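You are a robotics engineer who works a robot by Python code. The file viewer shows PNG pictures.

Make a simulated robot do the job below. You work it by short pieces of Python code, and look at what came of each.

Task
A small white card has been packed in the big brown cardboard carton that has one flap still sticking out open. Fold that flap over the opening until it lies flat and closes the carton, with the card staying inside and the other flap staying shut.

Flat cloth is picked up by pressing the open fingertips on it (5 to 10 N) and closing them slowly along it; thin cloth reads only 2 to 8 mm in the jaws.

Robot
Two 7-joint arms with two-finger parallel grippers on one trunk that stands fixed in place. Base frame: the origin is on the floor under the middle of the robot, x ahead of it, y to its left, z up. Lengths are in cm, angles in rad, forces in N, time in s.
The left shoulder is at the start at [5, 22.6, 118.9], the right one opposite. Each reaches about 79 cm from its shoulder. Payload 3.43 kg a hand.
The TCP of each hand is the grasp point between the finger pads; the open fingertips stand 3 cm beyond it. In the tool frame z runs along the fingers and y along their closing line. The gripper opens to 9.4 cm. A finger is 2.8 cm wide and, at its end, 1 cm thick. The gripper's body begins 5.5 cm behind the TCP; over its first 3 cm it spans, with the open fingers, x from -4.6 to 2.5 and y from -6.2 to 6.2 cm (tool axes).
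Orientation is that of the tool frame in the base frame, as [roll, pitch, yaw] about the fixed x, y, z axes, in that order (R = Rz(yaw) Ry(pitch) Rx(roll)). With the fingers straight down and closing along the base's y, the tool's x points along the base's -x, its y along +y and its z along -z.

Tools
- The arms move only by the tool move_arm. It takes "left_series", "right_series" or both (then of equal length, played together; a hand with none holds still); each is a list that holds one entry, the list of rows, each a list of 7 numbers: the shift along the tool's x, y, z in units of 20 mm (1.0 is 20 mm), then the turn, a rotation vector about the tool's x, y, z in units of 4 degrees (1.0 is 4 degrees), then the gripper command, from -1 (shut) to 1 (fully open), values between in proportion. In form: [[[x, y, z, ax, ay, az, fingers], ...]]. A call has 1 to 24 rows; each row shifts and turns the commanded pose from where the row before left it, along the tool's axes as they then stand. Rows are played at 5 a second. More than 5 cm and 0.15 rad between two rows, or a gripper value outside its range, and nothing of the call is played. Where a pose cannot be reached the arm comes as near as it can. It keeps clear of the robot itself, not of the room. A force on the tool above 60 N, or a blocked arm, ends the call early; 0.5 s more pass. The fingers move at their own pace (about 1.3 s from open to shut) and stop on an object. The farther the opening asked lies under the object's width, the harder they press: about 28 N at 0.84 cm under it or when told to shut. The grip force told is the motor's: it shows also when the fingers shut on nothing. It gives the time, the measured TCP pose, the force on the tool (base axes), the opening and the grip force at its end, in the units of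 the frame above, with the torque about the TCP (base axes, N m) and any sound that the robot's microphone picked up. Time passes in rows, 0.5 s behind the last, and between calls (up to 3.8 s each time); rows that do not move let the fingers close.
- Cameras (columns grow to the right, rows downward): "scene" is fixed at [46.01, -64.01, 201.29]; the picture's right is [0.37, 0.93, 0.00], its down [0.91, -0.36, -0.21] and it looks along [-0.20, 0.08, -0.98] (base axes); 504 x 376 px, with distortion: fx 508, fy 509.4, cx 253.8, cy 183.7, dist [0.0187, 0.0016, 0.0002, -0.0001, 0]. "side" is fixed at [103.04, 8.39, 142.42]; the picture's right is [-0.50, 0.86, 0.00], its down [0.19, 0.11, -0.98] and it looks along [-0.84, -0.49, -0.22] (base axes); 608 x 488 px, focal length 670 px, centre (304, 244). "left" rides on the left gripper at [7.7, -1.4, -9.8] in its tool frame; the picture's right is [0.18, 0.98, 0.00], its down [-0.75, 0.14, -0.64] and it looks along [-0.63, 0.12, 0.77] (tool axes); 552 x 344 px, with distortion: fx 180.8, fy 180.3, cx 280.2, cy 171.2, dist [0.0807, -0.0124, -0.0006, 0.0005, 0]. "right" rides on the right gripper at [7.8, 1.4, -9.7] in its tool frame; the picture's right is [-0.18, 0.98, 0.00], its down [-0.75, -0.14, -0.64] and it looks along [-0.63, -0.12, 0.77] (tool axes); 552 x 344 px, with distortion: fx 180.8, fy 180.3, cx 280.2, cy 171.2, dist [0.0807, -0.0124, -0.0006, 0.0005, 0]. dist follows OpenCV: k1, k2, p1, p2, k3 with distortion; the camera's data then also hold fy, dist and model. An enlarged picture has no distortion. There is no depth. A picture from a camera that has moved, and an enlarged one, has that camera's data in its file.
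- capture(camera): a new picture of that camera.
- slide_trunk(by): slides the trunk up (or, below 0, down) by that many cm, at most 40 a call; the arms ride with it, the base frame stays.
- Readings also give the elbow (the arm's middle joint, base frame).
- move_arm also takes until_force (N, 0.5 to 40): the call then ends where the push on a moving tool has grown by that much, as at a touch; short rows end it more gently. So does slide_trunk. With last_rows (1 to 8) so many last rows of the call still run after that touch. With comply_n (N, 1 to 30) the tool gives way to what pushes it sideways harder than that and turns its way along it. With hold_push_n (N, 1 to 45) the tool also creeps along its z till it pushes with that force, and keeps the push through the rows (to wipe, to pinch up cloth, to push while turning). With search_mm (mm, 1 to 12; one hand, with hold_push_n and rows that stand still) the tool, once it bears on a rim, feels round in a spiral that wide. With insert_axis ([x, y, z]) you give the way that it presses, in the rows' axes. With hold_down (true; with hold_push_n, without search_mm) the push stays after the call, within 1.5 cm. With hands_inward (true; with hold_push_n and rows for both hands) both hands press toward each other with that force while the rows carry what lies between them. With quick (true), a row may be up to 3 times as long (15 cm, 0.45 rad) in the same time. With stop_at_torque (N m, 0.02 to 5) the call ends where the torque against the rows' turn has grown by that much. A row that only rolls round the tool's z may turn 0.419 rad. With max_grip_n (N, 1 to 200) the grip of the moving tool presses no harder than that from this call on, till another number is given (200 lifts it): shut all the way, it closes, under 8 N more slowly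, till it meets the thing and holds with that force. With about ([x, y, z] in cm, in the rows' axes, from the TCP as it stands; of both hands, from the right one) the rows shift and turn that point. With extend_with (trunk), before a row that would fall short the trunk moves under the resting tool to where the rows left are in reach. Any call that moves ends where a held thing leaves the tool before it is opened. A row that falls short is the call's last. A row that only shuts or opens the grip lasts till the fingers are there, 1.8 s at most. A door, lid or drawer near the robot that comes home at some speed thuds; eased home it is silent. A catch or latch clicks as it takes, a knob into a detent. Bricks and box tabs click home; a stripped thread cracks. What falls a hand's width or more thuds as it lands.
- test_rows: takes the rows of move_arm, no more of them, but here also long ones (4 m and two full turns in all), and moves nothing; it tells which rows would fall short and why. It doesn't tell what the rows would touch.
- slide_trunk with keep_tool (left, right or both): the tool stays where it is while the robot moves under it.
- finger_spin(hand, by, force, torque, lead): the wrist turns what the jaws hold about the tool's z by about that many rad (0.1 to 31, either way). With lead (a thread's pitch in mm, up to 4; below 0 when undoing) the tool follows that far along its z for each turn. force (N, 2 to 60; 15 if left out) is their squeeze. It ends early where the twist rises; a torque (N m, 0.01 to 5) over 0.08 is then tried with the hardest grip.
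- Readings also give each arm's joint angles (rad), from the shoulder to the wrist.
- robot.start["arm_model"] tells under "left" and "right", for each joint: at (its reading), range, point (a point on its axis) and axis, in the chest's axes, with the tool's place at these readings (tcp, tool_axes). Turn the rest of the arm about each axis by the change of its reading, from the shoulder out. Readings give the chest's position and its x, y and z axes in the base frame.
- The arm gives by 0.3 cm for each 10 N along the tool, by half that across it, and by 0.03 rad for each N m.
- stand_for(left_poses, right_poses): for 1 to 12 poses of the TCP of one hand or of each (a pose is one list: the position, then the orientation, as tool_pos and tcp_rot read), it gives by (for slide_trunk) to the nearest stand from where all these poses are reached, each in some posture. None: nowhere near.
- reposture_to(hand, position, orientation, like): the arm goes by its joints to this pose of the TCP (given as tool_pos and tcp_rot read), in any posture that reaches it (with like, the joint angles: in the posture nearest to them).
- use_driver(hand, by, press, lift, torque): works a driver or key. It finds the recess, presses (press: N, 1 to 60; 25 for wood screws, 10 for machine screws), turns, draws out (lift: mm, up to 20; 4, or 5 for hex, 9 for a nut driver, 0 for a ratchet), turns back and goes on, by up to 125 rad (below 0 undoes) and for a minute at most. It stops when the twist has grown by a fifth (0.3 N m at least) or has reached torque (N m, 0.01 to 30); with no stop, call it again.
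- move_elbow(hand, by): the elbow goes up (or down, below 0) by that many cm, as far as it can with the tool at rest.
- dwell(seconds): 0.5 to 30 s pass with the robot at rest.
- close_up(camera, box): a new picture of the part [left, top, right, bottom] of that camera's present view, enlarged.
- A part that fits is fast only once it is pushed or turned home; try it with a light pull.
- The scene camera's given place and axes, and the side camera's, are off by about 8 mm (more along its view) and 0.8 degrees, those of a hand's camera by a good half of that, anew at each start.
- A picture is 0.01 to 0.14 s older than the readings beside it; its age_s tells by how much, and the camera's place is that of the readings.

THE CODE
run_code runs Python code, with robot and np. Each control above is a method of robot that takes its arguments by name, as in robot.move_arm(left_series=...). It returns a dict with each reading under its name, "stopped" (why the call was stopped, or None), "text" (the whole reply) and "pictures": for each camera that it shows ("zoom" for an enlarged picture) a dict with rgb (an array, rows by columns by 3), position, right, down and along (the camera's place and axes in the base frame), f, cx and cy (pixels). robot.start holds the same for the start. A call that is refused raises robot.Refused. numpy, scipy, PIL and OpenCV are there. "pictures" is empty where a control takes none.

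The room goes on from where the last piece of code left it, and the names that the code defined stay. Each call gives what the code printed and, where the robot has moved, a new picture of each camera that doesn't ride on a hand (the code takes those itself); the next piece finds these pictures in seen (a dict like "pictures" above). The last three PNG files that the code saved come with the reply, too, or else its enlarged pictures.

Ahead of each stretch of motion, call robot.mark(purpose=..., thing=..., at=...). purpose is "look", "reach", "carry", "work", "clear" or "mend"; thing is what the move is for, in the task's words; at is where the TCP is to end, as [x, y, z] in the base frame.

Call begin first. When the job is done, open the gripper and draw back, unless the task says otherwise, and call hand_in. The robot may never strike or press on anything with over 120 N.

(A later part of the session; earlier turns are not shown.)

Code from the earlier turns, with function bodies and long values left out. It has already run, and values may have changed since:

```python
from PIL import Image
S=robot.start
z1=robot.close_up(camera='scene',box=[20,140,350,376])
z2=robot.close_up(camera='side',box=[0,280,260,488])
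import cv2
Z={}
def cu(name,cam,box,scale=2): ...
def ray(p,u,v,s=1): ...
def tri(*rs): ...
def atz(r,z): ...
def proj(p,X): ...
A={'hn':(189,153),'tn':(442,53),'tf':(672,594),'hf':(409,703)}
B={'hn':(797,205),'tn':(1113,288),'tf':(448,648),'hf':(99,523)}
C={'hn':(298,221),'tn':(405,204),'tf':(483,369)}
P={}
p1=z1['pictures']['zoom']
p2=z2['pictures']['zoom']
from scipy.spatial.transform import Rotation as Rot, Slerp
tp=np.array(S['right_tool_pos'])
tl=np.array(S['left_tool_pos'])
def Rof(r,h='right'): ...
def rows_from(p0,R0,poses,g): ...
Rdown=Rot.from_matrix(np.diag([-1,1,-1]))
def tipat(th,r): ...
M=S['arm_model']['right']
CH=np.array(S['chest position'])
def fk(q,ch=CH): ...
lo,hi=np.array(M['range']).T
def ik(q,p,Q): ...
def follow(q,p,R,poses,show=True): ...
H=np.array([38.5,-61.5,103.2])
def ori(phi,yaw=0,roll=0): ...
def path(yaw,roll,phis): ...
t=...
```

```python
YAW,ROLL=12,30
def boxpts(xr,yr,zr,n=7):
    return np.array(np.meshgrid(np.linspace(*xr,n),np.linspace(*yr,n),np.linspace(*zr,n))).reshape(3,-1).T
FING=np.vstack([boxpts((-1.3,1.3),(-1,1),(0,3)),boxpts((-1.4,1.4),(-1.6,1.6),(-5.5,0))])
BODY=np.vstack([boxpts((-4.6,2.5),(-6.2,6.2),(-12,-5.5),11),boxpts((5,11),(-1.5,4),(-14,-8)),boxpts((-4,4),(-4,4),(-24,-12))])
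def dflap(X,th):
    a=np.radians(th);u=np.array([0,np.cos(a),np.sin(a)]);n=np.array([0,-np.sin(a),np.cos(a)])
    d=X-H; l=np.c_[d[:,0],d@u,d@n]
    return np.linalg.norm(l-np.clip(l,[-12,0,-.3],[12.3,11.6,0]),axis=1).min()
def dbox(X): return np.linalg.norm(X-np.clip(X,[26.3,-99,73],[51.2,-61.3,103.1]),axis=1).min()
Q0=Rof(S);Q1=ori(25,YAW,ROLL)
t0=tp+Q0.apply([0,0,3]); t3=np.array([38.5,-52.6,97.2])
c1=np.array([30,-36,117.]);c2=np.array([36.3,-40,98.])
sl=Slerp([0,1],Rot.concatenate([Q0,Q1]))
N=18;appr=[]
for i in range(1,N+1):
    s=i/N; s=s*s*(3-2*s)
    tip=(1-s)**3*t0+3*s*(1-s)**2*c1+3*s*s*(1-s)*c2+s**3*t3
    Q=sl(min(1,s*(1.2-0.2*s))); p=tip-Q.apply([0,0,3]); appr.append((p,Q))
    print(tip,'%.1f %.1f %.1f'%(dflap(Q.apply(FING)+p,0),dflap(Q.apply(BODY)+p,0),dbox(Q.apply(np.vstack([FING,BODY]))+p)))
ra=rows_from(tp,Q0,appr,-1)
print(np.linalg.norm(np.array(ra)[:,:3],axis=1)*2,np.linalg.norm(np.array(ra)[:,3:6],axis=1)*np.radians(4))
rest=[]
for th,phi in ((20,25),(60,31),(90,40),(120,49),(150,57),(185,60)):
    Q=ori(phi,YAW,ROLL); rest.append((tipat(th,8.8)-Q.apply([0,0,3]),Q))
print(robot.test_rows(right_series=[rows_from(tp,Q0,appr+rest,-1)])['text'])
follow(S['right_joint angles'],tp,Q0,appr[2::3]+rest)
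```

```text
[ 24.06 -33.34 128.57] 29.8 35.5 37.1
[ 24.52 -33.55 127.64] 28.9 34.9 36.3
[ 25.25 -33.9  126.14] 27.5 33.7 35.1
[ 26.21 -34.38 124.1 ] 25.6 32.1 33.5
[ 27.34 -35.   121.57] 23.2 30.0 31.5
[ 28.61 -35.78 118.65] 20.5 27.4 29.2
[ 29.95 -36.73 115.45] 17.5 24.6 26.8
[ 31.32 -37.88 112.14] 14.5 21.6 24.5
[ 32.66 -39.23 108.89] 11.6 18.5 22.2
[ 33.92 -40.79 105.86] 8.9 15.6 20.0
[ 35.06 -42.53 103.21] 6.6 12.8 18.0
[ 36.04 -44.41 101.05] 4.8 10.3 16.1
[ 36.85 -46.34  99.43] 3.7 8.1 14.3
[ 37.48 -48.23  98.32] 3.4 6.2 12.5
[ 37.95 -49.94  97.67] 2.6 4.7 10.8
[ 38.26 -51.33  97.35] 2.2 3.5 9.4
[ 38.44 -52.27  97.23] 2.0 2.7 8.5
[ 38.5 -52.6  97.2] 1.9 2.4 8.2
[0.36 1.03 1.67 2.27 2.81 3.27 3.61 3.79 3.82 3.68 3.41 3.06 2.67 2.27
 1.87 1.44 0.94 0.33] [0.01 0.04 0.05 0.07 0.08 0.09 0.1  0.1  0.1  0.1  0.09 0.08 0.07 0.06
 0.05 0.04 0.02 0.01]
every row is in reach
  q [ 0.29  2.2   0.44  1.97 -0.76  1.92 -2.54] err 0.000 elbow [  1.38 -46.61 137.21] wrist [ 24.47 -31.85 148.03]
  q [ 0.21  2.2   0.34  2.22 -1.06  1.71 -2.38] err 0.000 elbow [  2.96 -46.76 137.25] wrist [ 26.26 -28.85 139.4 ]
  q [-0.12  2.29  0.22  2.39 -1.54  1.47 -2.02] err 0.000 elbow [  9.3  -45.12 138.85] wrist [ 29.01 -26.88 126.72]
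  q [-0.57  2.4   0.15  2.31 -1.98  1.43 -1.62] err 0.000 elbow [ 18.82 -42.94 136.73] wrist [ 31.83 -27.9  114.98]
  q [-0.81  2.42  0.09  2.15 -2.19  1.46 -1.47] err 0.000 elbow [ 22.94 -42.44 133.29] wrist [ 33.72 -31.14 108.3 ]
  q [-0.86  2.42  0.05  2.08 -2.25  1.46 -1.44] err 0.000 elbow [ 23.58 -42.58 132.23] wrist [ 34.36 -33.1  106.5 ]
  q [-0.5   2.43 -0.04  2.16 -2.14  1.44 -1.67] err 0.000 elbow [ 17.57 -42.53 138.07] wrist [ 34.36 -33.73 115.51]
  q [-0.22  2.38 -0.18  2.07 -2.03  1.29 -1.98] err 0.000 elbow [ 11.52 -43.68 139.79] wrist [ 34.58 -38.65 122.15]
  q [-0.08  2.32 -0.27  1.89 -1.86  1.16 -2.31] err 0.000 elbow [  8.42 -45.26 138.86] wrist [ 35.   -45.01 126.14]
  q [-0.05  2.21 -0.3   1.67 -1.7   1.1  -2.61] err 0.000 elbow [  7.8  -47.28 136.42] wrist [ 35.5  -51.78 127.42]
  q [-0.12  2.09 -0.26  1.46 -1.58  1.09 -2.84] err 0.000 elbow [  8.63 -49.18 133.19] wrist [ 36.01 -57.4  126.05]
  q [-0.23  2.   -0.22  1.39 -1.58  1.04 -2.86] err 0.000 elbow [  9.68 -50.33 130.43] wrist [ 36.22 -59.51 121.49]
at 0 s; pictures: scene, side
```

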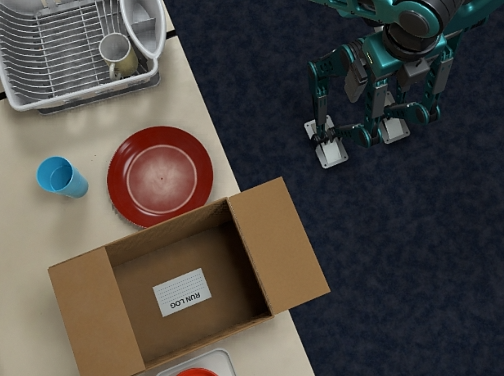

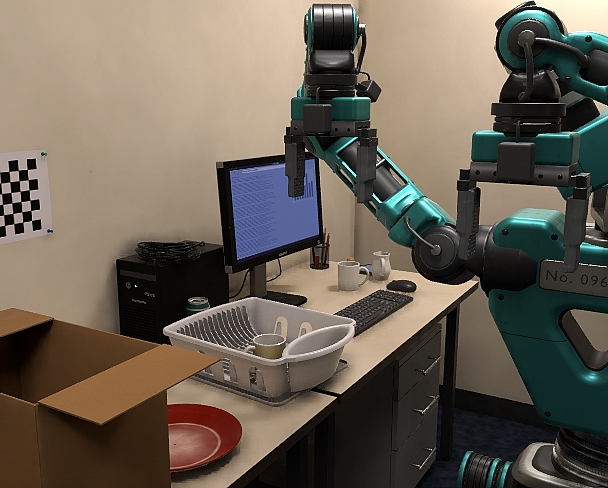

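```python
robot.mark(purpose='reach',thing='open flap of the carton',at=[float(v) for v in appr[-1][0]])
r=robot.move_arm(right_series=[ra])
print(r['text'])
print('tip',np.array(r['right_tool_pos'])+Rof(r).apply([0,0,3]))
hc=robot.capture(camera='right')['pictures']['right']
Image.fromarray(hc['rgb']).resize((1104,688),Image.LANCZOS).save('h.png')
cu('a1','scene',[190,165,400,325]);cu('b1','side',[20,300,280,488]);
```

```text
clock: 4.1
left_tool_pos: [34.12, -5.76, 128.74]
left_tcp_rot: [3.141, -0.001, -3.141]
left_ft_force: [-0.7, -0.7, 0.7]
left_ft_torque: [0.03, 0.01, 0.02]
left_width: 9.39
left_grip_force: 0.0
left_joint angles: [2.136, 0.003, -1.272, 1.306, 2.08, -1.962, 1.492]
left_elbow: [30.23, 20.79, 135.93]
right_tool_pos: [37.84, -50.03, 98.59]
right_tcp_rot: [-2.07, 0.468, 3.11]
right_ft_force: [0.1, 0.7, 0.5]
right_ft_torque: [0.0, 0.0, 0.0]
right_width: 0.0
right_grip_force: 22.0
right_joint angles: [-0.859, 2.334, 0.108, 2.089, -2.286, 1.522, -1.501]
right_elbow: [22.36, -44.39, 131.09]
right joints allow a turn about the tool's z of: [4.712, -1.571]
trunk travel left (down, up): [-21.6, 5.0]
chest position: [-0.06, -0.0, 118.86]
chest axes: [[1.0, 0.0, -0.0001], [0.0, 1.0, 0.0], [0.0001, 0.0, 1.0]]
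tip [ 38.4  -52.68  97.31]
at 4 s; pictures: scene, side, h.png, a1.png, b1.png
```

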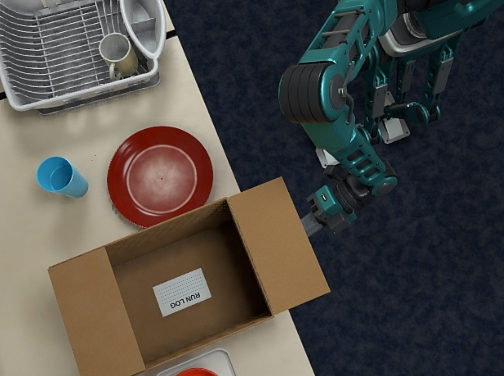

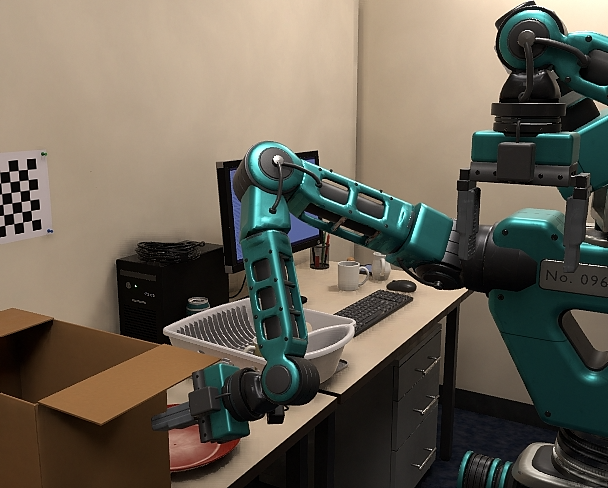

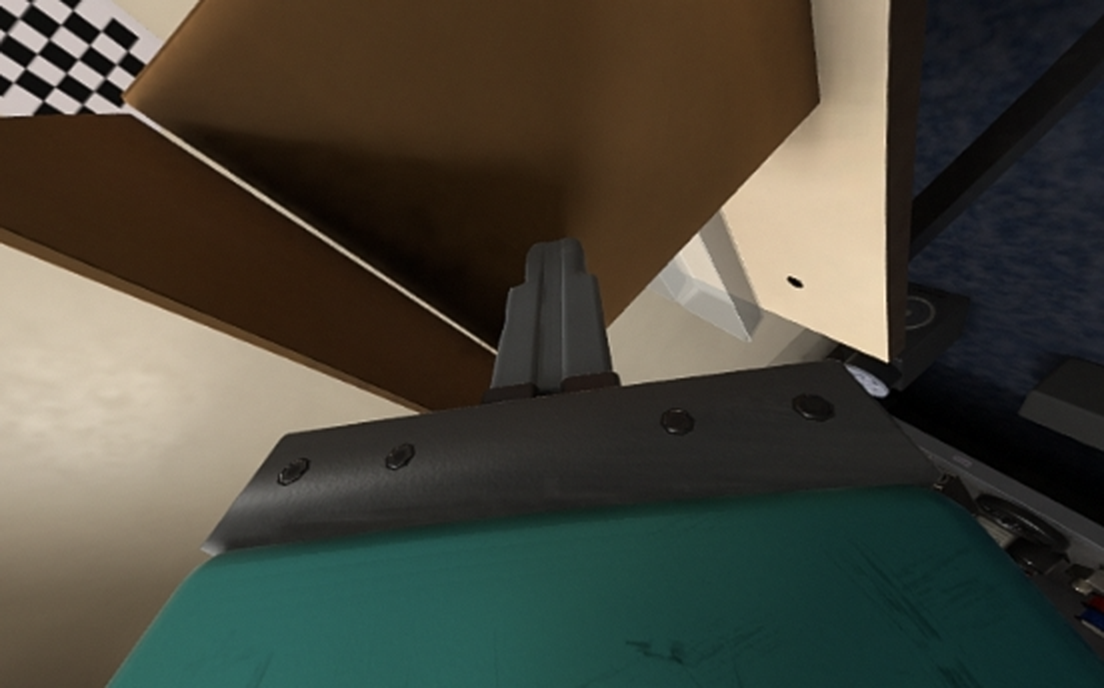

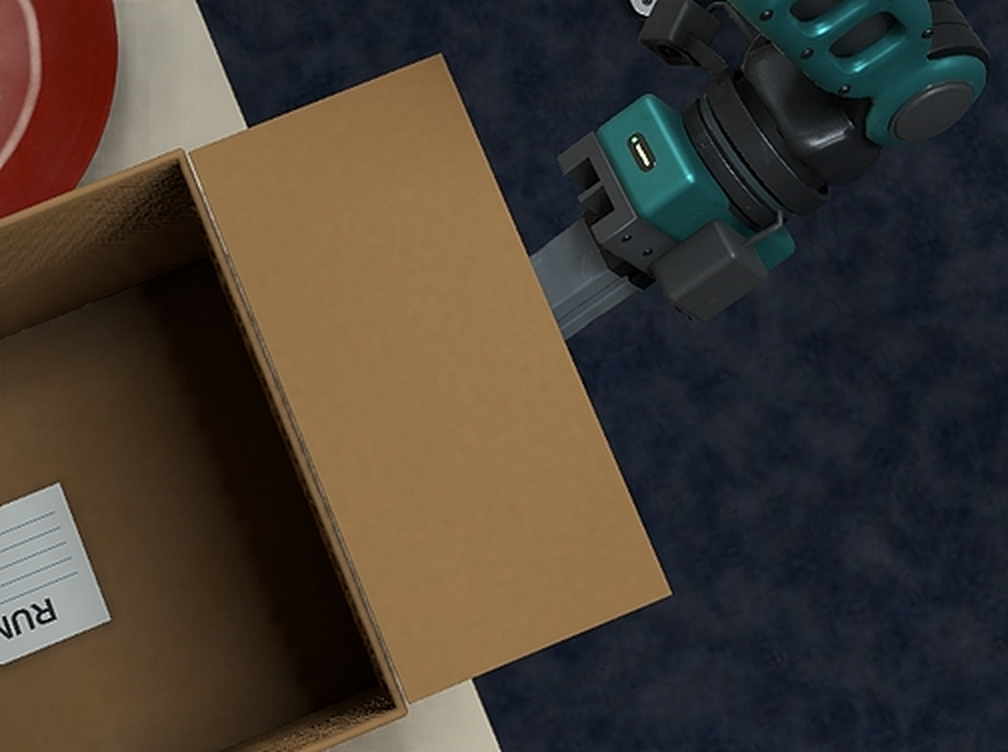

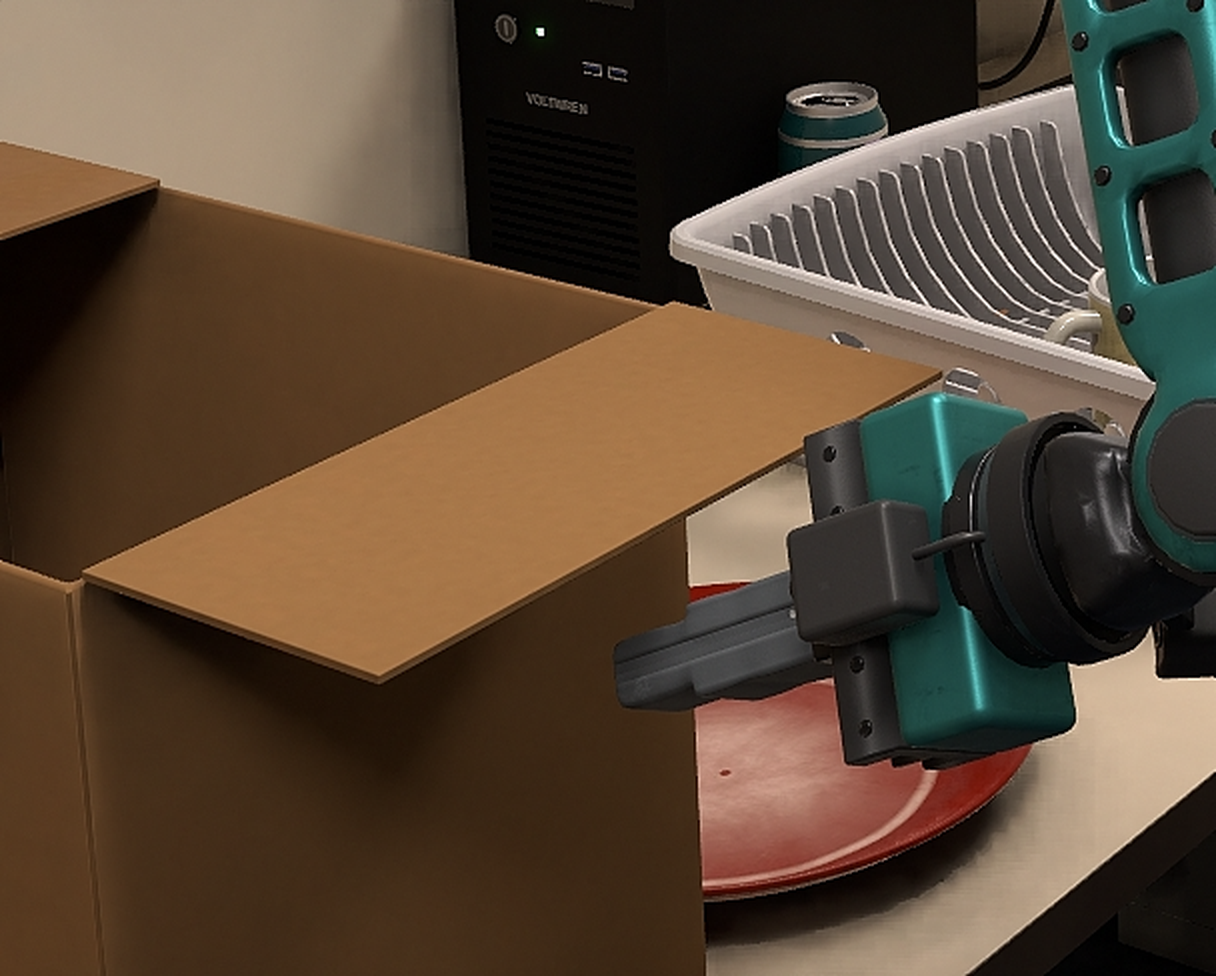

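```python
pc=np.array(r['right_tool_pos']);Qc=Rof(r)
for l in ([0,0,3],[-1.1,0,3],[1.1,0,3],[-1.4,0,0],[-1.4,0,-4]):
    X=pc+Qc.apply(l); print(l,(proj(Z['b1'],X)+.5)*2,(proj(Z['a1'],X)+.5)*2,(proj(hc,X)+.5)*2)
print(tri(ray(hc,130,113,2),ray(S['pictures']['right'],*C['hn'],2)))
print(tri(ray(hc,130,113,2),ray(Z['b'],*B['hn'],2)))
print(tri(ray(hc,130,113,2),ray(Z['a'],*A['hn'],2)))
for z in (102.6,103.0,103.4):
    print(z,[atz(ray(hc,*uv,2),z) for uv in ((130,113),(300,226),(495,355),(0,117),(0,229),(200,315),(425,408))])
print('bottom far corner',atz(ray(hc,820,101,2),73),tri(ray(hc,820,101,2),ray(S['pictures']['left'],166,141,2)))
```

```text
[0, 0, 3] [651.38 664.46] [488.75 346.19] [559.64 289.7 ]
[-1.1, 0, 3] [627.27 662.55] [497.66 366.39] [564.52 311.5 ]
[1.1, 0, 3] [675.02 666.33] [479.95 326.26] [554.27 265.64]
[-1.4, 0, 0] [699.89 635.69] [554.85 333.62] [566.41 364.5 ]
[-1.4, 0, -4] [808.6  599.58] [629.4  281.43] [567.77 461.53]
(array([ 26.24, -61.75, 103.35]), [0.06, 0.06])
(array([ 26.41, -61.89, 103.24]), [0.2, 0.2])
(array([ 26.58, -61.76, 103.3 ]), [0.28, 0.28])
102.6 [array([ 26.81, -58.67, 102.6 ]), array([ 31.44, -58.63, 102.6 ]), array([ 42.64, -58.89, 102.6 ]), array([ 26.73, -52.86, 102.6 ]), array([ 28.26, -48.97, 102.6 ]), array([ 30.41, -48.94, 102.6 ]), array([ 35.33, -49.1 , 102.6 ])]
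103.0 [array([ 26.54, -60.28, 103.  ]), array([ 31.58, -60.25, 103.  ]), array([ 43.78, -60.53, 103.  ]), array([ 26.45, -53.96, 103.  ]), array([ 28.12, -49.73, 103.  ]), array([ 30.46, -49.69, 103.  ]), array([ 35.82, -49.87, 103.  ])]
103.4 [array([ 26.27, -61.9 , 103.4 ]), array([ 31.73, -61.86, 103.4 ]), array([ 44.91, -62.16, 103.4 ]), array([ 26.18, -55.07, 103.4 ]), array([ 27.98, -50.48, 103.4 ]), array([ 30.51, -50.44, 103.4 ]), array([ 36.31, -50.64, 103.4 ])]
bottom far corner [ 50.87 -62.13  73.  ] (array([ 52.36, -64.1 ,  71.61]), [0.58, 0.58])
at 4 s; pictures: none, as the robot has not moved
```

```python
H=np.array([38.5,-61.6,103.5])
from scipy.interpolate import PchipInterpolator as PC
th0=np.degrees(np.arctan2(t3[2]-H[2],t3[1]-H[1])); r0=np.linalg.norm((t3-H)[1:])
fr=PC([th0,-20,0,12,50,90,130,180],[r0,9.55,8.6,8.4,8.1,7.8,7.5,7.4])
fphi=PC([th0,10,60,90,120,150,180],[25,25,31,40,49,56,59])
def pose(th):
    Q=ori(float(fphi(th)),YAW,ROLL); return tipat(th,float(fr(th)))-Q.apply([0,0,3]),Q
cur=appr[-1]
ps=[pose(t) for t in np.linspace(th0,60,15)[1:]]
rows=rows_from(*cur,ps,-1)
print(robot.test_rows(right_series=[rows_from(*cur,[pose(t) for t in np.linspace(th0,180,24)[1:]],-1)])['text'])
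robot.mark(purpose='work',thing='open flap of the carton',at=[float(v) for v in pose(174)[0]])
r=robot.move_arm(right_series=[rows]); cur=ps[-1]
def show(r):
    print(r['stopped'],{k:v for k,v in r.items() if k.startswith('right') or 'sound' in k or 'heard' in k}); print('tip',np.array(r['right_tool_pos'])+Rof(r).apply([0,0,3]))
print(r['text'])
def looks():
    global hc
    hc=robot.capture(camera='right')['pictures']['right']
    Image.fromarray(hc['rgb']).resize((1104,688),Image.LANCZOS).save('h.png')
    cu('a1','scene',[120,165,330,325]);cu('b1','side',[0,250,290,488]);
looks()
```

```text
every row is in reach
clock: 7.4
left_tool_pos: [34.12, -5.75, 128.74]
left_tcp_rot: [3.141, -0.001, -3.141]
left_ft_force: [0.2, -0.1, 0.4]
left_ft_torque: [-0.02, 0.01, -0.01]
left_width: 9.39
left_grip_force: 0.1
left_joint angles: [2.135, 0.003, -1.272, 1.307, 2.08, -1.96, 1.494]
left_elbow: [30.23, 20.79, 135.93]
right_tool_pos: [37.95, -55.0, 112.19]
right_tcp_rot: [-2.174, 0.447, 3.066]
right_ft_force: [0.4, -0.4, 0.0]
right_ft_torque: [0.03, 0.01, 0.02]
right_width: 0.0
right_grip_force: 21.7
right_joint angles: [-0.182, 2.262, -0.147, 2.072, -2.101, 1.386, -2.039]
right_elbow: [10.6, -46.29, 137.1]
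right joints allow a turn about the tool's z of: [5.411, -1.047]
trunk travel left (down, up): [-21.6, 5.0]
chest position: [-0.06, 0.01, 118.89]
chest axes: [[1.0, 0.0, -0.0001], [0.0, 1.0, -0.0001], [0.0001, 0.0001, 1.0]]
at 7 s; pictures: scene, side, h.png, a1.png, b1.png
```

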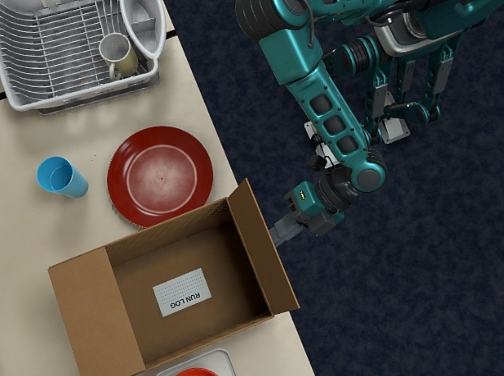

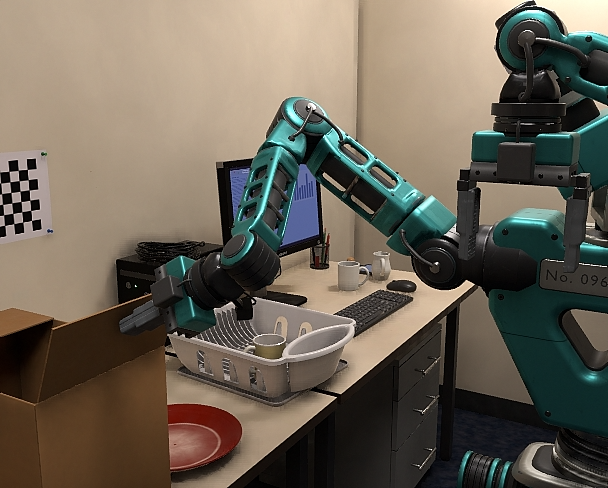

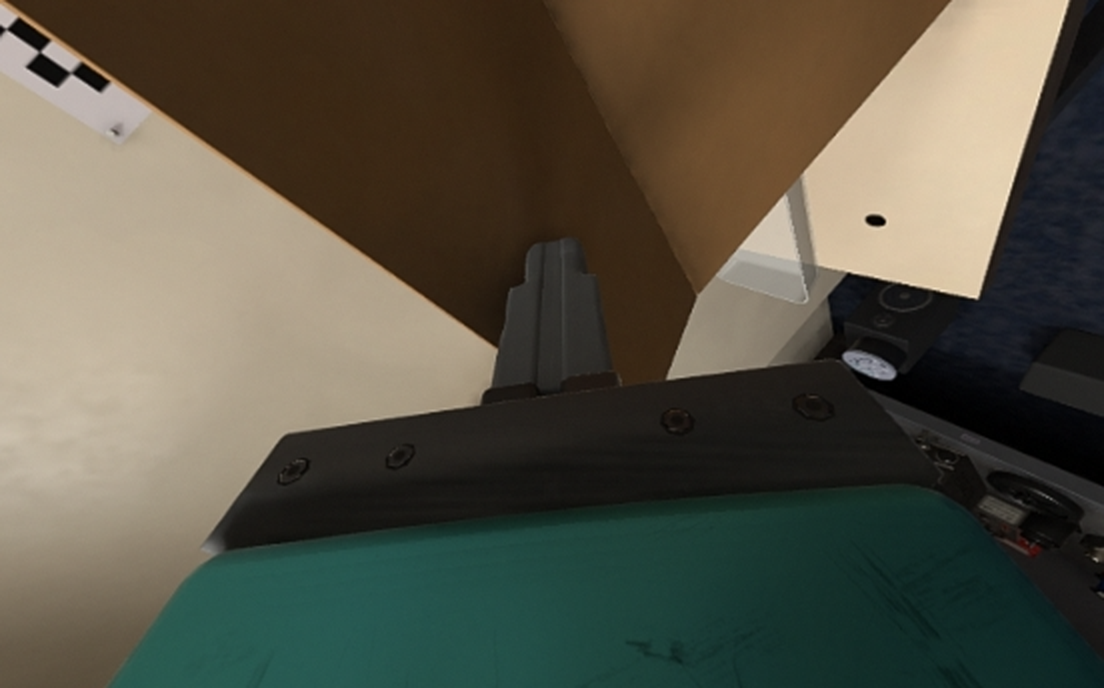

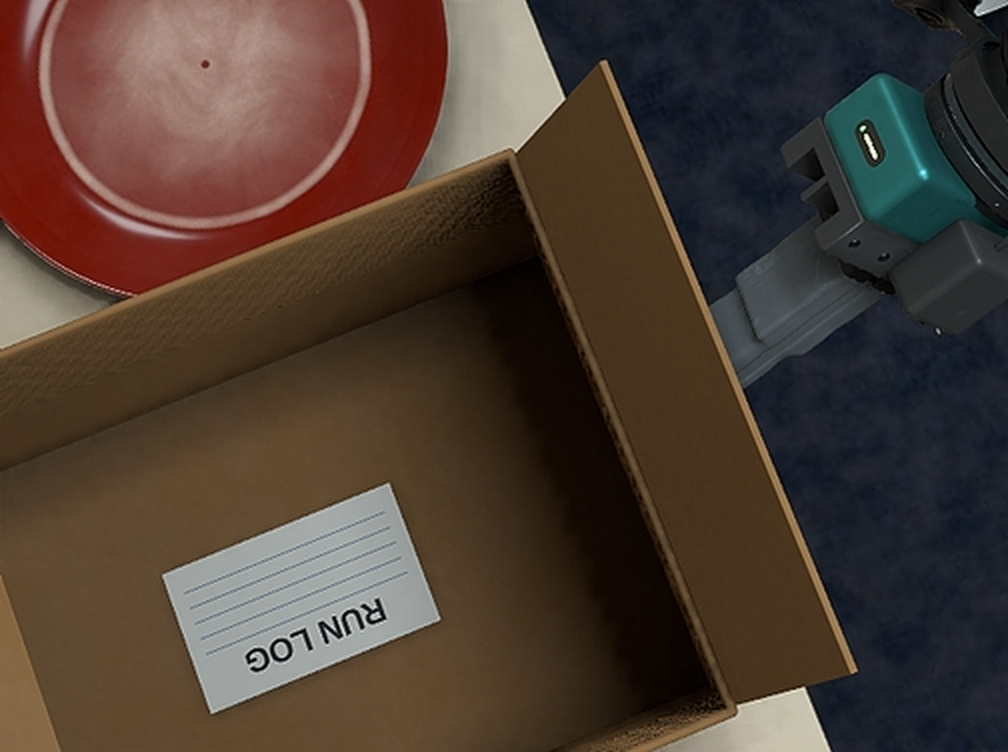

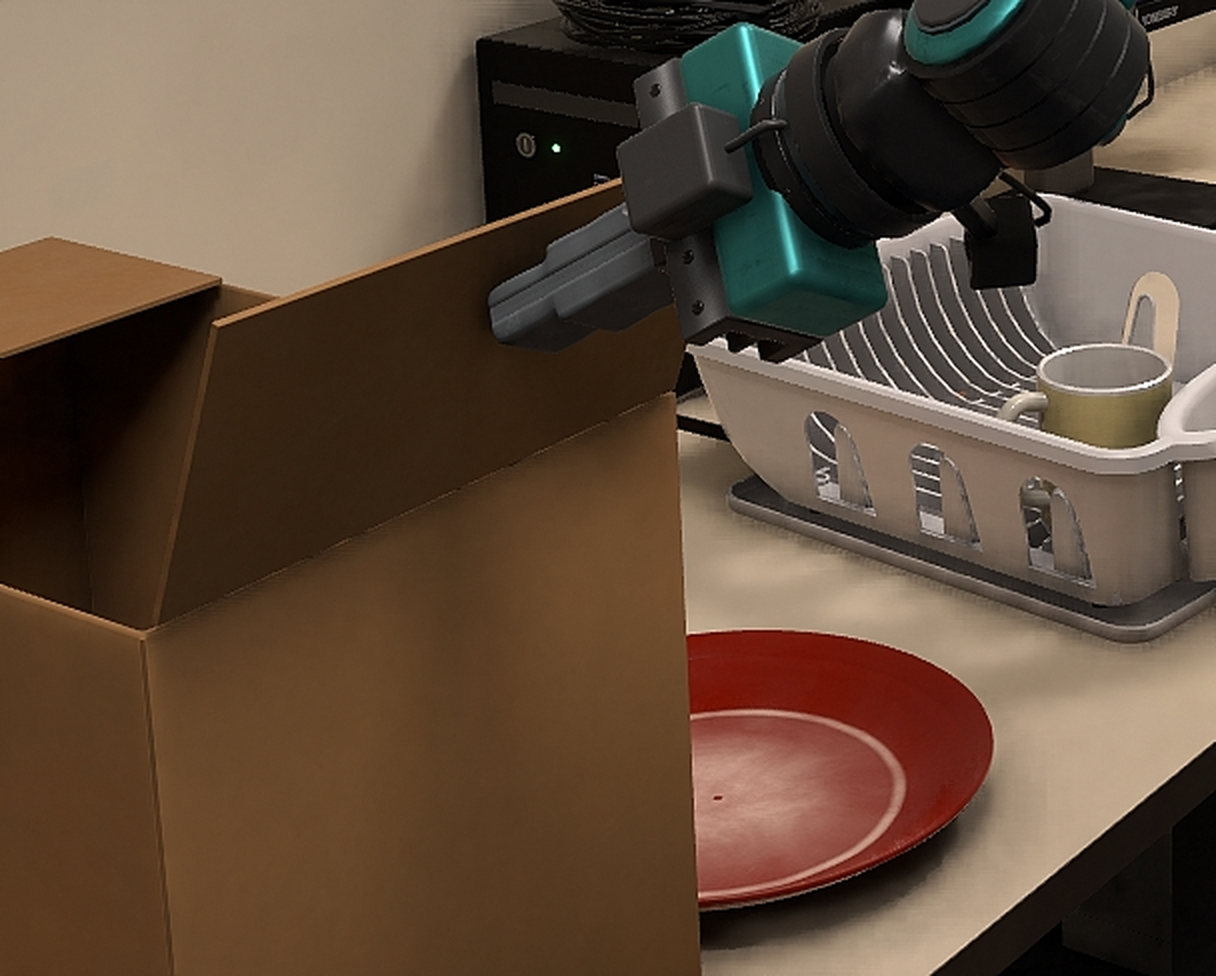

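```python
ps=[pose(t) for t in np.linspace(60,160,16)[1:]]
rows=rows_from(*cur,ps,-1)
r=robot.move_arm(right_series=[rows]); cur=ps[-1]
print(r['text']); show(r)
looks()
```

```text
clock: 10.9
left_tool_pos: [34.12, -5.77, 128.74]
left_tcp_rot: [3.141, -0.001, -3.141]
left_ft_force: [0.5, 0.3, 1.1]
left_ft_torque: [-0.02, 0.03, -0.02]
left_width: 9.39
left_grip_force: 0.1
left_joint angles: [2.135, 0.003, -1.272, 1.307, 2.08, -1.96, 1.494]
left_elbow: [30.23, 20.79, 135.93]
right_tool_pos: [38.2, -67.01, 108.65]
right_tcp_rot: [-2.637, 0.272, 2.896]
right_ft_force: [0.7, -0.5, 0.0]
right_ft_torque: [0.03, 0.0, 0.01]
right_width: 0.0
right_grip_force: 21.6
right_joint angles: [-0.087, 2.009, -0.222, 1.487, -1.672, 1.152, -2.806]
right_elbow: [7.82, -50.26, 131.27]
right joints allow a turn about the tool's z of: [5.934, -0.175]
trunk travel left (down, up): [-21.6, 5.0]
chest position: [-0.06, -0.01, 118.89]
chest axes: [[1.0, 0.0, -0.0001], [0.0, 1.0, 0.0001], [0.0001, -0.0001, 1.0]]
None {'right_tool_pos': [38.2, -67.01, 108.65], 'right_tcp_rot': [-2.637, 0.272, 2.896], 'right_ft_force': [0.7, -0.5, 0.0], 'right_ft_torque': [0.03, 0.0, 0.01], 'right_width': 0.0, 'right_grip_force': 21.6, 'right_joint angles': [-0.087, 2.009, -0.222, 1.487, -1.672, 1.152, -2.806], 'right_elbow': [7.82, -50.26, 131.27], "right joints allow a turn about the tool's z of": [5.934, -0.175]}
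tip [ 38.53 -68.59 106.12]
at 11 s; pictures: scene, side, h.png, a1.png, b1.png
```

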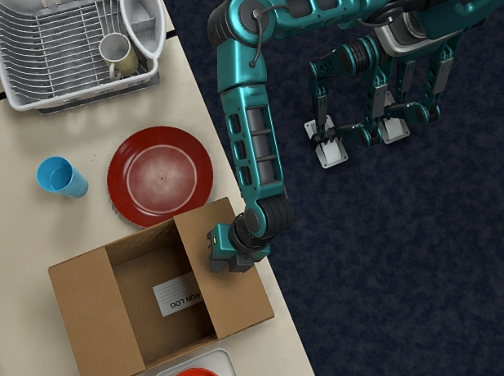

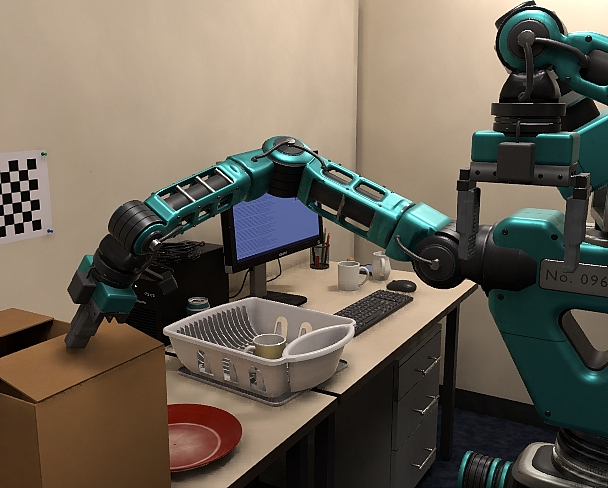

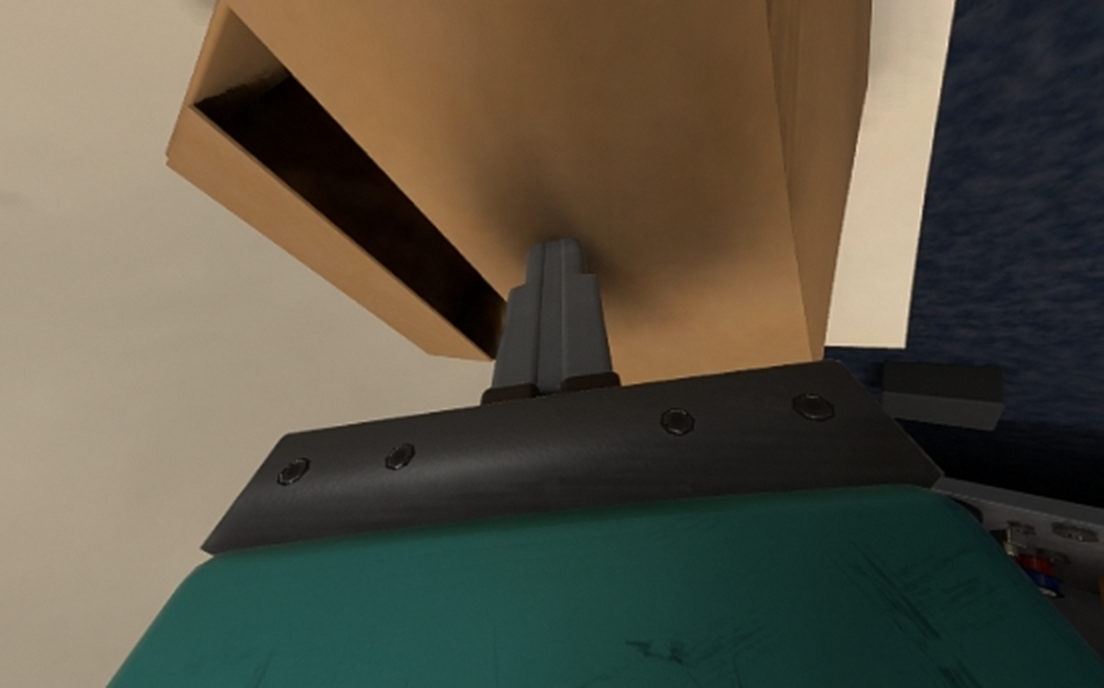

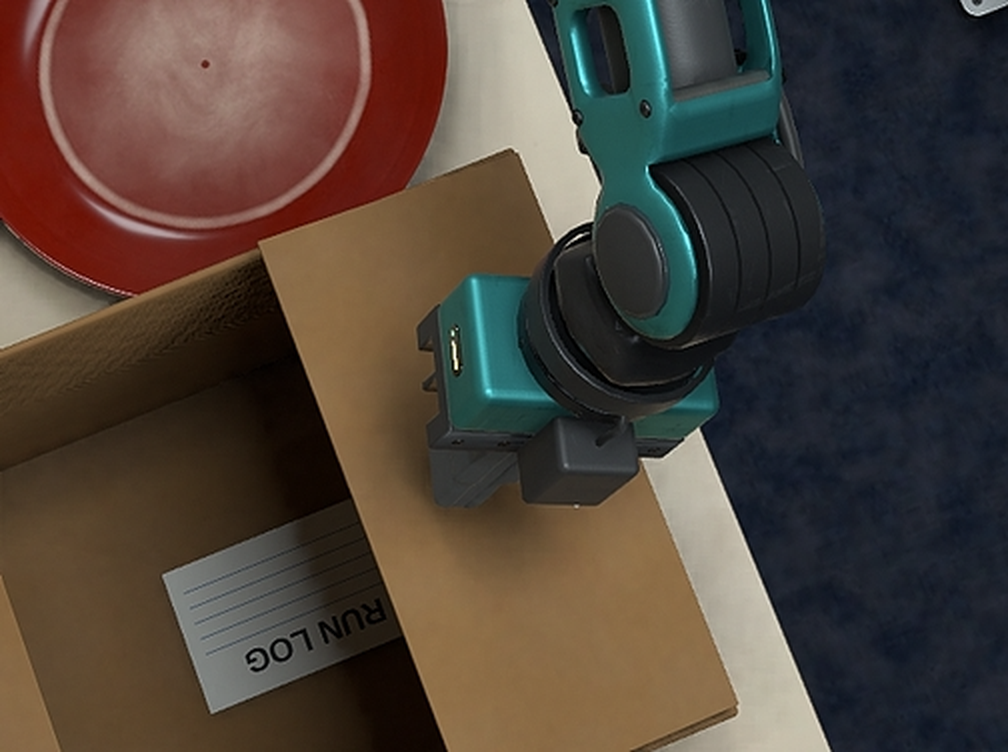

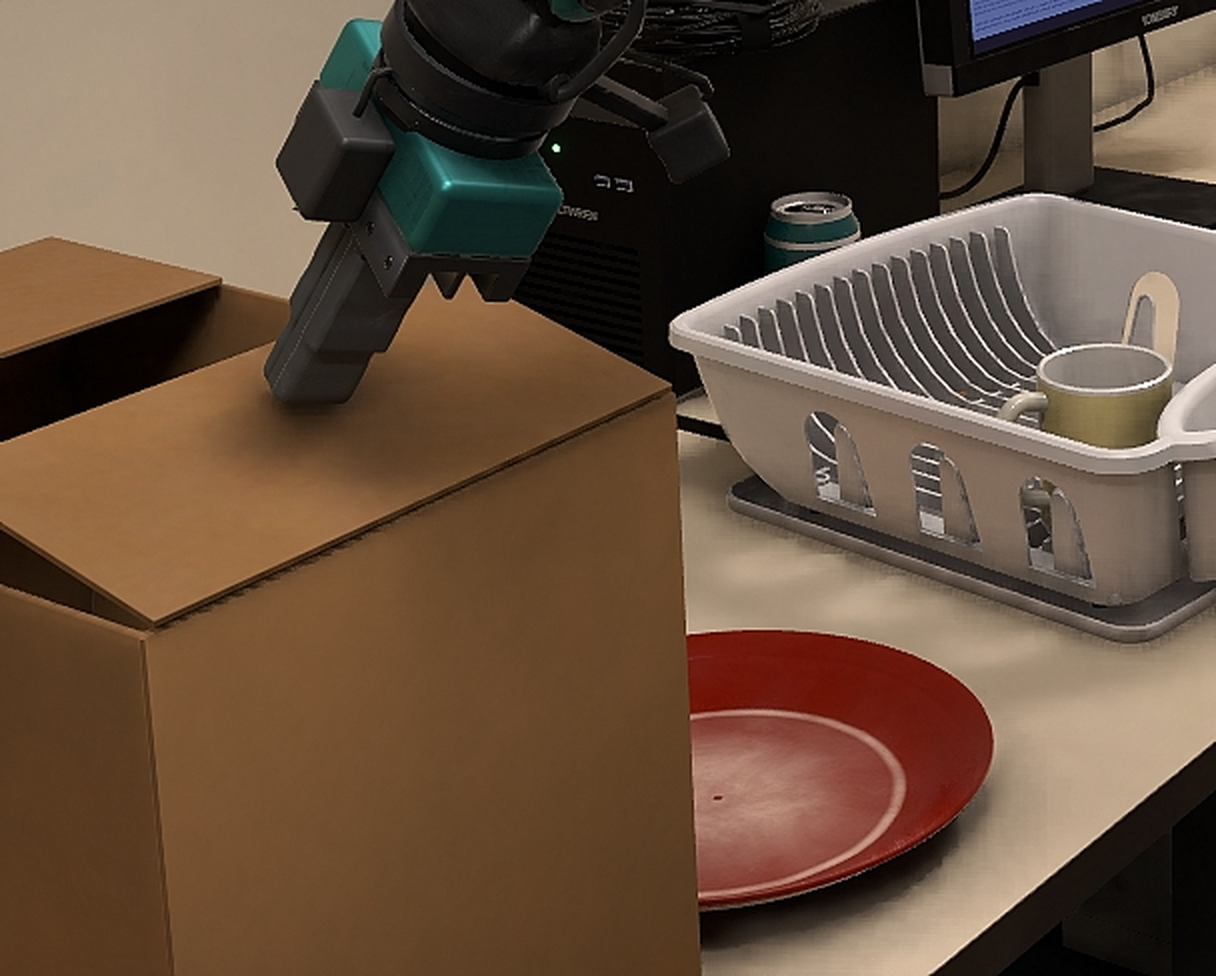

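```python
def atx(r,x):
    o,d=r; return o+d*(x-o[0])/d[0]
a=atx(ray(Z['b1'],155,621,2),50.8);b=atx(ray(Z['b1'],0,519,2),50.8)
print(a,b,np.degrees(np.arctan2(b[2]-a[2],a[1]-b[1])))
a=atx(ray(Z['b1'],146,632,2),50.8);b=atx(ray(Z['b1'],0,583,2),50.8)
print(a,b,np.degrees(np.arctan2(b[2]-a[2],a[1]-b[1])))
print(atx(ray(Z['b1'],292,403,2),39.2),atx(ray(Z['b1'],348,402,2),37))
```

```text
[ 50.8 -61.9 103.3] [ 50.8  -69.25 105.13] 13.999528733346121
[ 50.8 -62.4 102.8] [ 50.8  -69.62 102.78] -0.17821639610462714
[ 39.2  -68.7  105.32] [ 37.   -68.31 104.69]
at 11 s; pictures: none, as the robot has not moved
```

```python
ps=[(cur[0]+np.array([0,-0.2,-1.8])*s,cur[1]) for s in (0.22,0.44,0.64,0.8,0.92,1.0)]
rows=rows_from(*cur,ps,-1)
robot.mark(purpose='work',thing='open flap of the carton',at=[float(v) for v in ps[-1][0]])
r=robot.move_arm(right_series=[rows],until_force=3); cur=ps[-1]
print(r['text']); show(r)
looks()
```

```text
clock: 12.8
left_tool_pos: [34.1, -5.75, 128.74]
left_tcp_rot: [3.141, -0.001, -3.141]
left_ft_force: [-0.1, -0.3, 0.3]
left_ft_torque: [0.03, -0.03, -0.04]
left_width: 9.39
left_grip_force: 0.1
left_joint angles: [2.135, 0.003, -1.272, 1.307, 2.08, -1.962, 1.494]
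left_elbow: [30.23, 20.79, 135.93]
right_tool_pos: [38.07, -67.19, 107.22]
right_tcp_rot: [-2.635, 0.273, 2.898]
right_ft_force: [0.0, 0.5, 1.1]
right_ft_torque: [-0.03, -0.01, 0.02]
right_width: 0.0
right_grip_force: 21.7
right_joint angles: [-0.113, 1.991, -0.225, 1.491, -1.695, 1.127, -2.784]
right_elbow: [8.16, -50.49, 130.7]
right joints allow a turn about the tool's z of: [5.934, -0.175]
trunk travel left (down, up): [-21.7, 5.0]
chest position: [-0.08, 0.01, 118.89]
chest axes: [[1.0, 0.0, 0.0001], [0.0, 1.0, -0.0001], [-0.0001, 0.0001, 1.0]]
heard: thud
stopped in row 6 (right hand): the force on the tool changed by as much as was asked; the commanded pose now lies on the row's line, as far along as the tool got
stopped in row 6 (right hand): the force on the tool changed by as much as was asked; the commanded pose now lies on the row's line, as far along as the tool got {'right_tool_pos': [38.07, -67.19, 107.22], 'right_tcp_rot': [-2.635, 0.273, 2.898], 'right_ft_force': [0.0, 0.5, 1.1], 'right_ft_torque': [-0.03, -0.01, 0.02], 'right_width': 0.0, 'right_grip_force': 21.7, 'right_joint angles': [-0.113, 1.991, -0.225, 1.491, -1.695, 1.127, -2.784], 'right_elbow': [8.16, -50.49, 130.7], "right joints allow a turn about the tool's z of": [5.934, -0.175], 'heard': 'thud'}
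tip [ 38.41 -68.77 104.69]
at 13 s; pictures: scene, side, h.png, a1.png, b1.png
```

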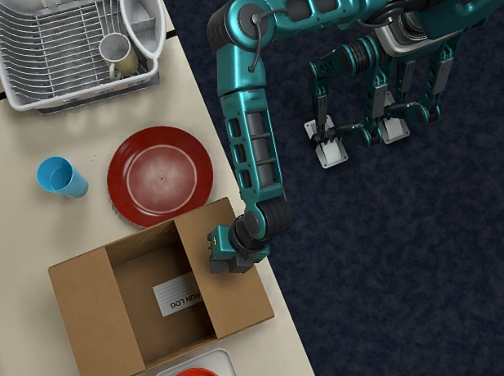

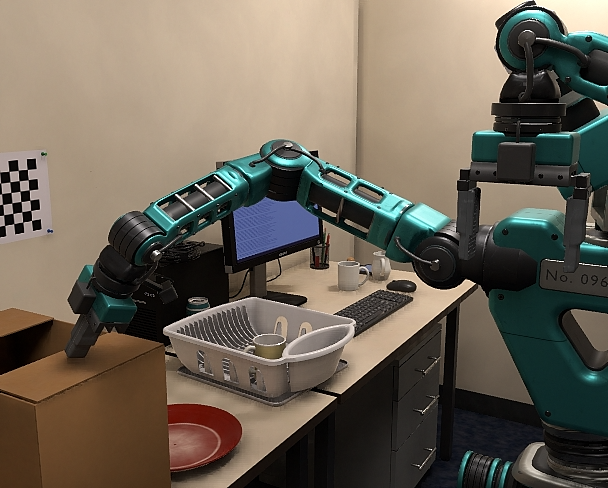

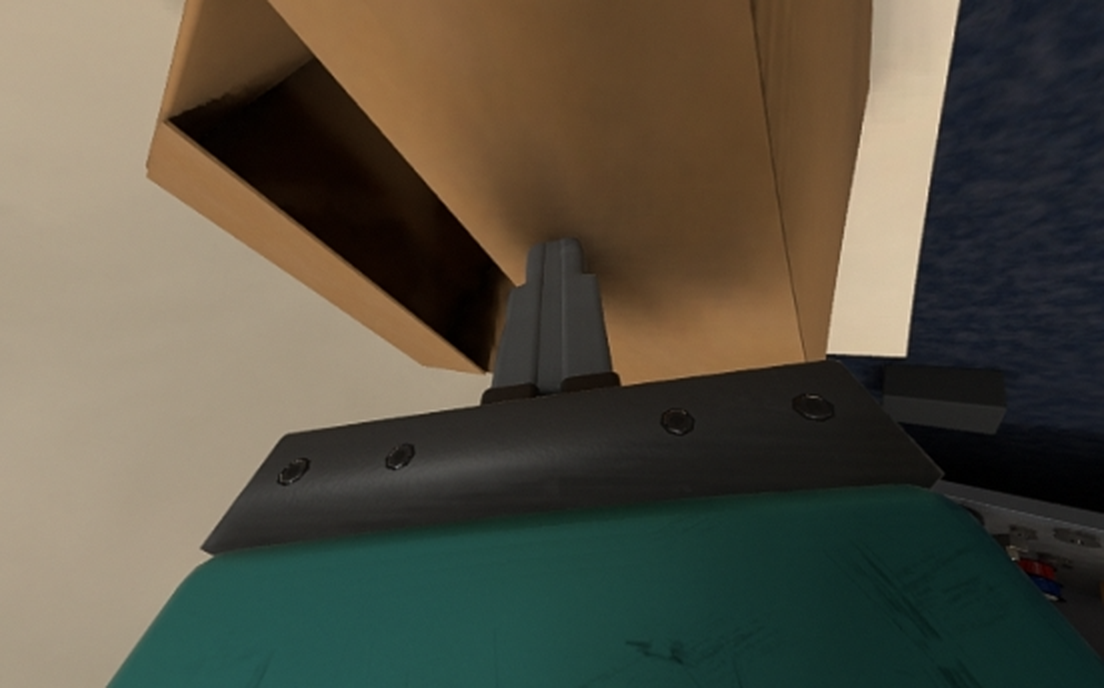

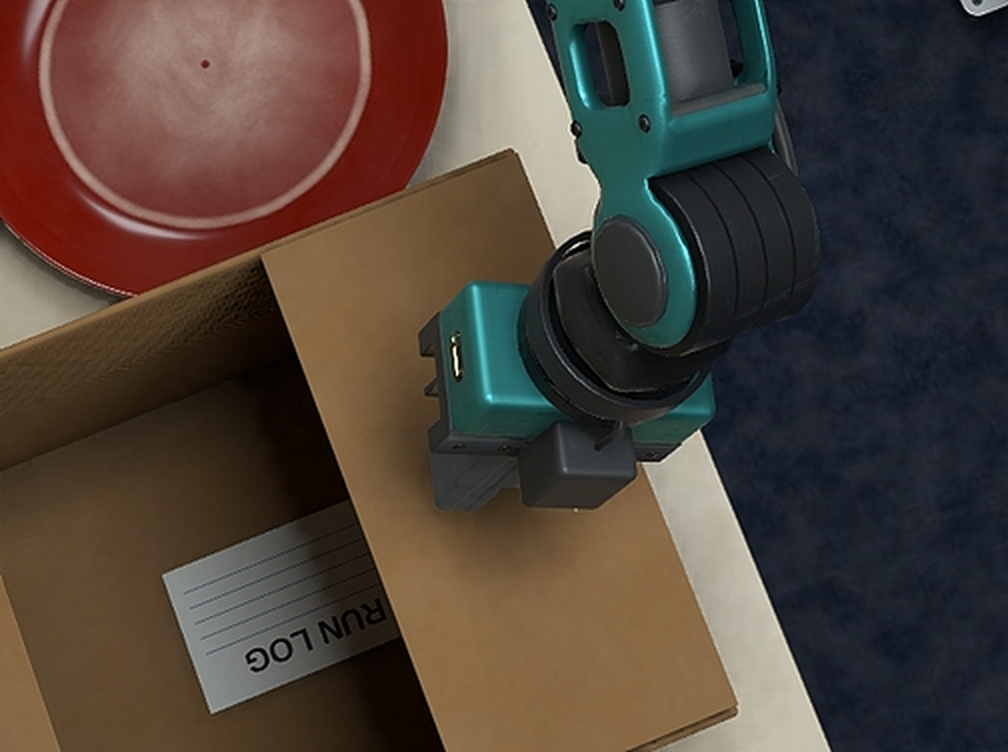

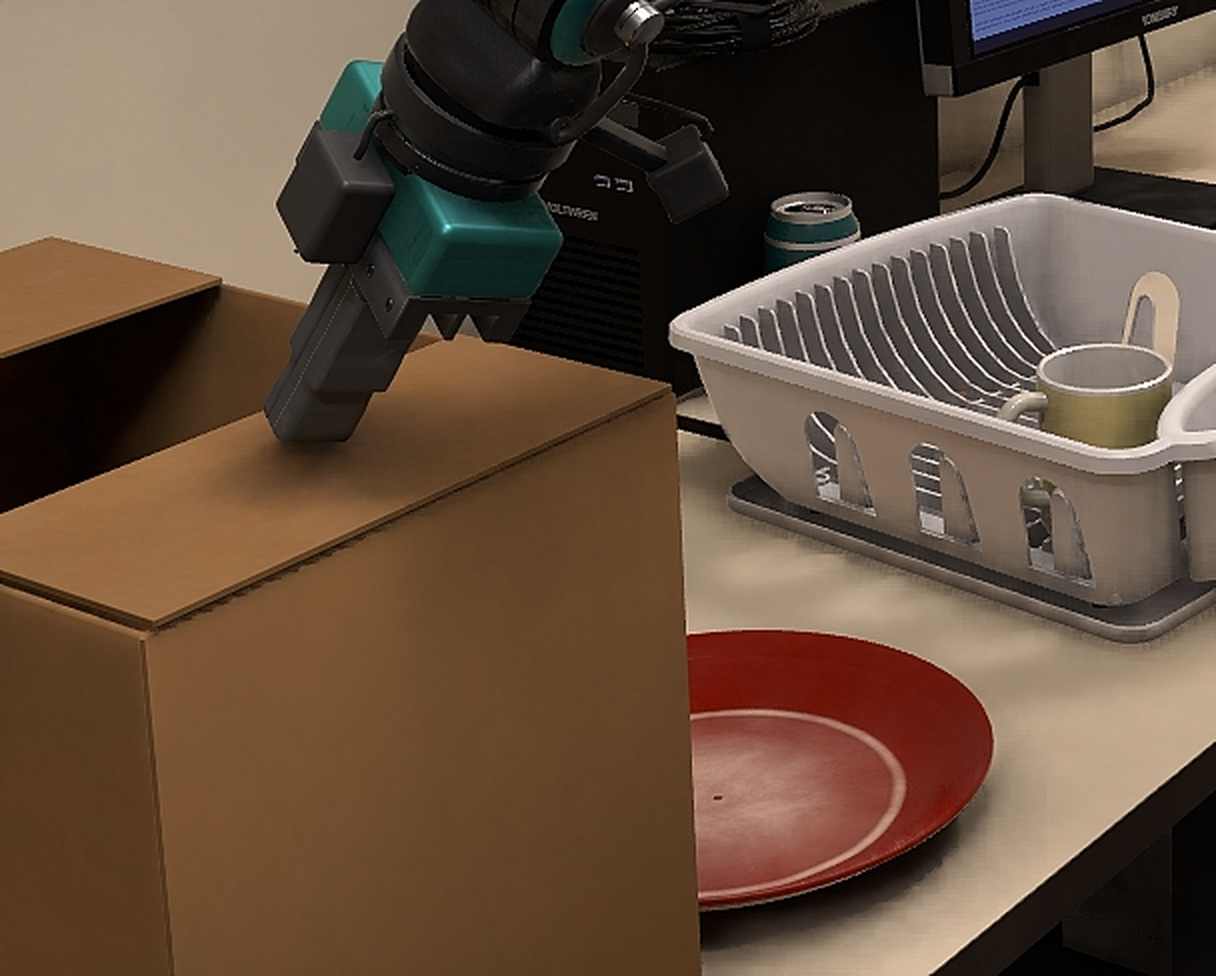

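```python
p0=np.array(r['right_tool_pos']);Qr=Rof(r)
pe=np.array([35,-52,122.]);pm=p0+np.array([0,3,11.])
ps=[];g=[]
for i in range(1,12):
    s=i/11; s=0.25*s+0.75*s*s*(3-2*s)
    p=(1-s)**2*p0+2*s*(1-s)*pm+s*s*pe; ps.append((p,Qr)); g.append(-1 if p[2]-p0[2]<5.5 else 1)
rows=rows_from(p0,Qr,ps,g); print(g)
t=robot.test_rows(right_series=[rows]); print(t['text'])
if 'every row' in t['text']:
    robot.mark(purpose='clear',thing='folded flap of the carton',at=[float(v) for v in pe])
    r=robot.move_arm(right_series=[rows]); print(r['text'])
    cu('a1','scene',[20,140,350,376]);cu('b1','side',[0,280,200,440])
    hc=robot.capture(camera='right')['pictures']['right']
    Image.fromarray(hc['rgb']).resize((1104,688),Image.LANCZOS).save('h.png')
```

```text
[-1, -1, -1, 1, 1, 1, 1, 1, 1, 1, 1]
every row is in reach
clock: 15.4
left_tool_pos: [34.11, -5.76, 128.74]
left_tcp_rot: [3.141, -0.001, -3.141]
left_ft_force: [0.4, -0.1, -0.7]
left_ft_torque: [-0.03, -0.02, -0.01]
left_width: 9.39
left_grip_force: 0.0
left_joint angles: [2.135, 0.003, -1.272, 1.307, 2.08, -1.962, 1.494]
left_elbow: [30.23, 20.79, 135.93]
right_tool_pos: [35.02, -51.86, 121.79]
right_tcp_rot: [-2.632, 0.269, 2.902]
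right_ft_force: [-1.2, -0.7, 0.3]
right_ft_torque: [0.0, 0.02, 0.03]
right_width: 9.4
right_grip_force: 0.0
right_joint angles: [0.161, 2.309, -0.079, 1.864, -1.412, 1.47, -2.609]
right_elbow: [3.85, -44.89, 139.42]
right joints allow a turn about the tool's z of: [5.585, -0.349]
trunk travel left (down, up): [-21.7, 5.0]
chest position: [-0.07, 0.01, 118.89]
chest axes: [[1.0, 0.0, 0.0], [0.0, 1.0, -0.0001], [0.0, 0.0001, 1.0]]
at 15 s; pictures: scene, side, a1.png, b1.png, h.png
```

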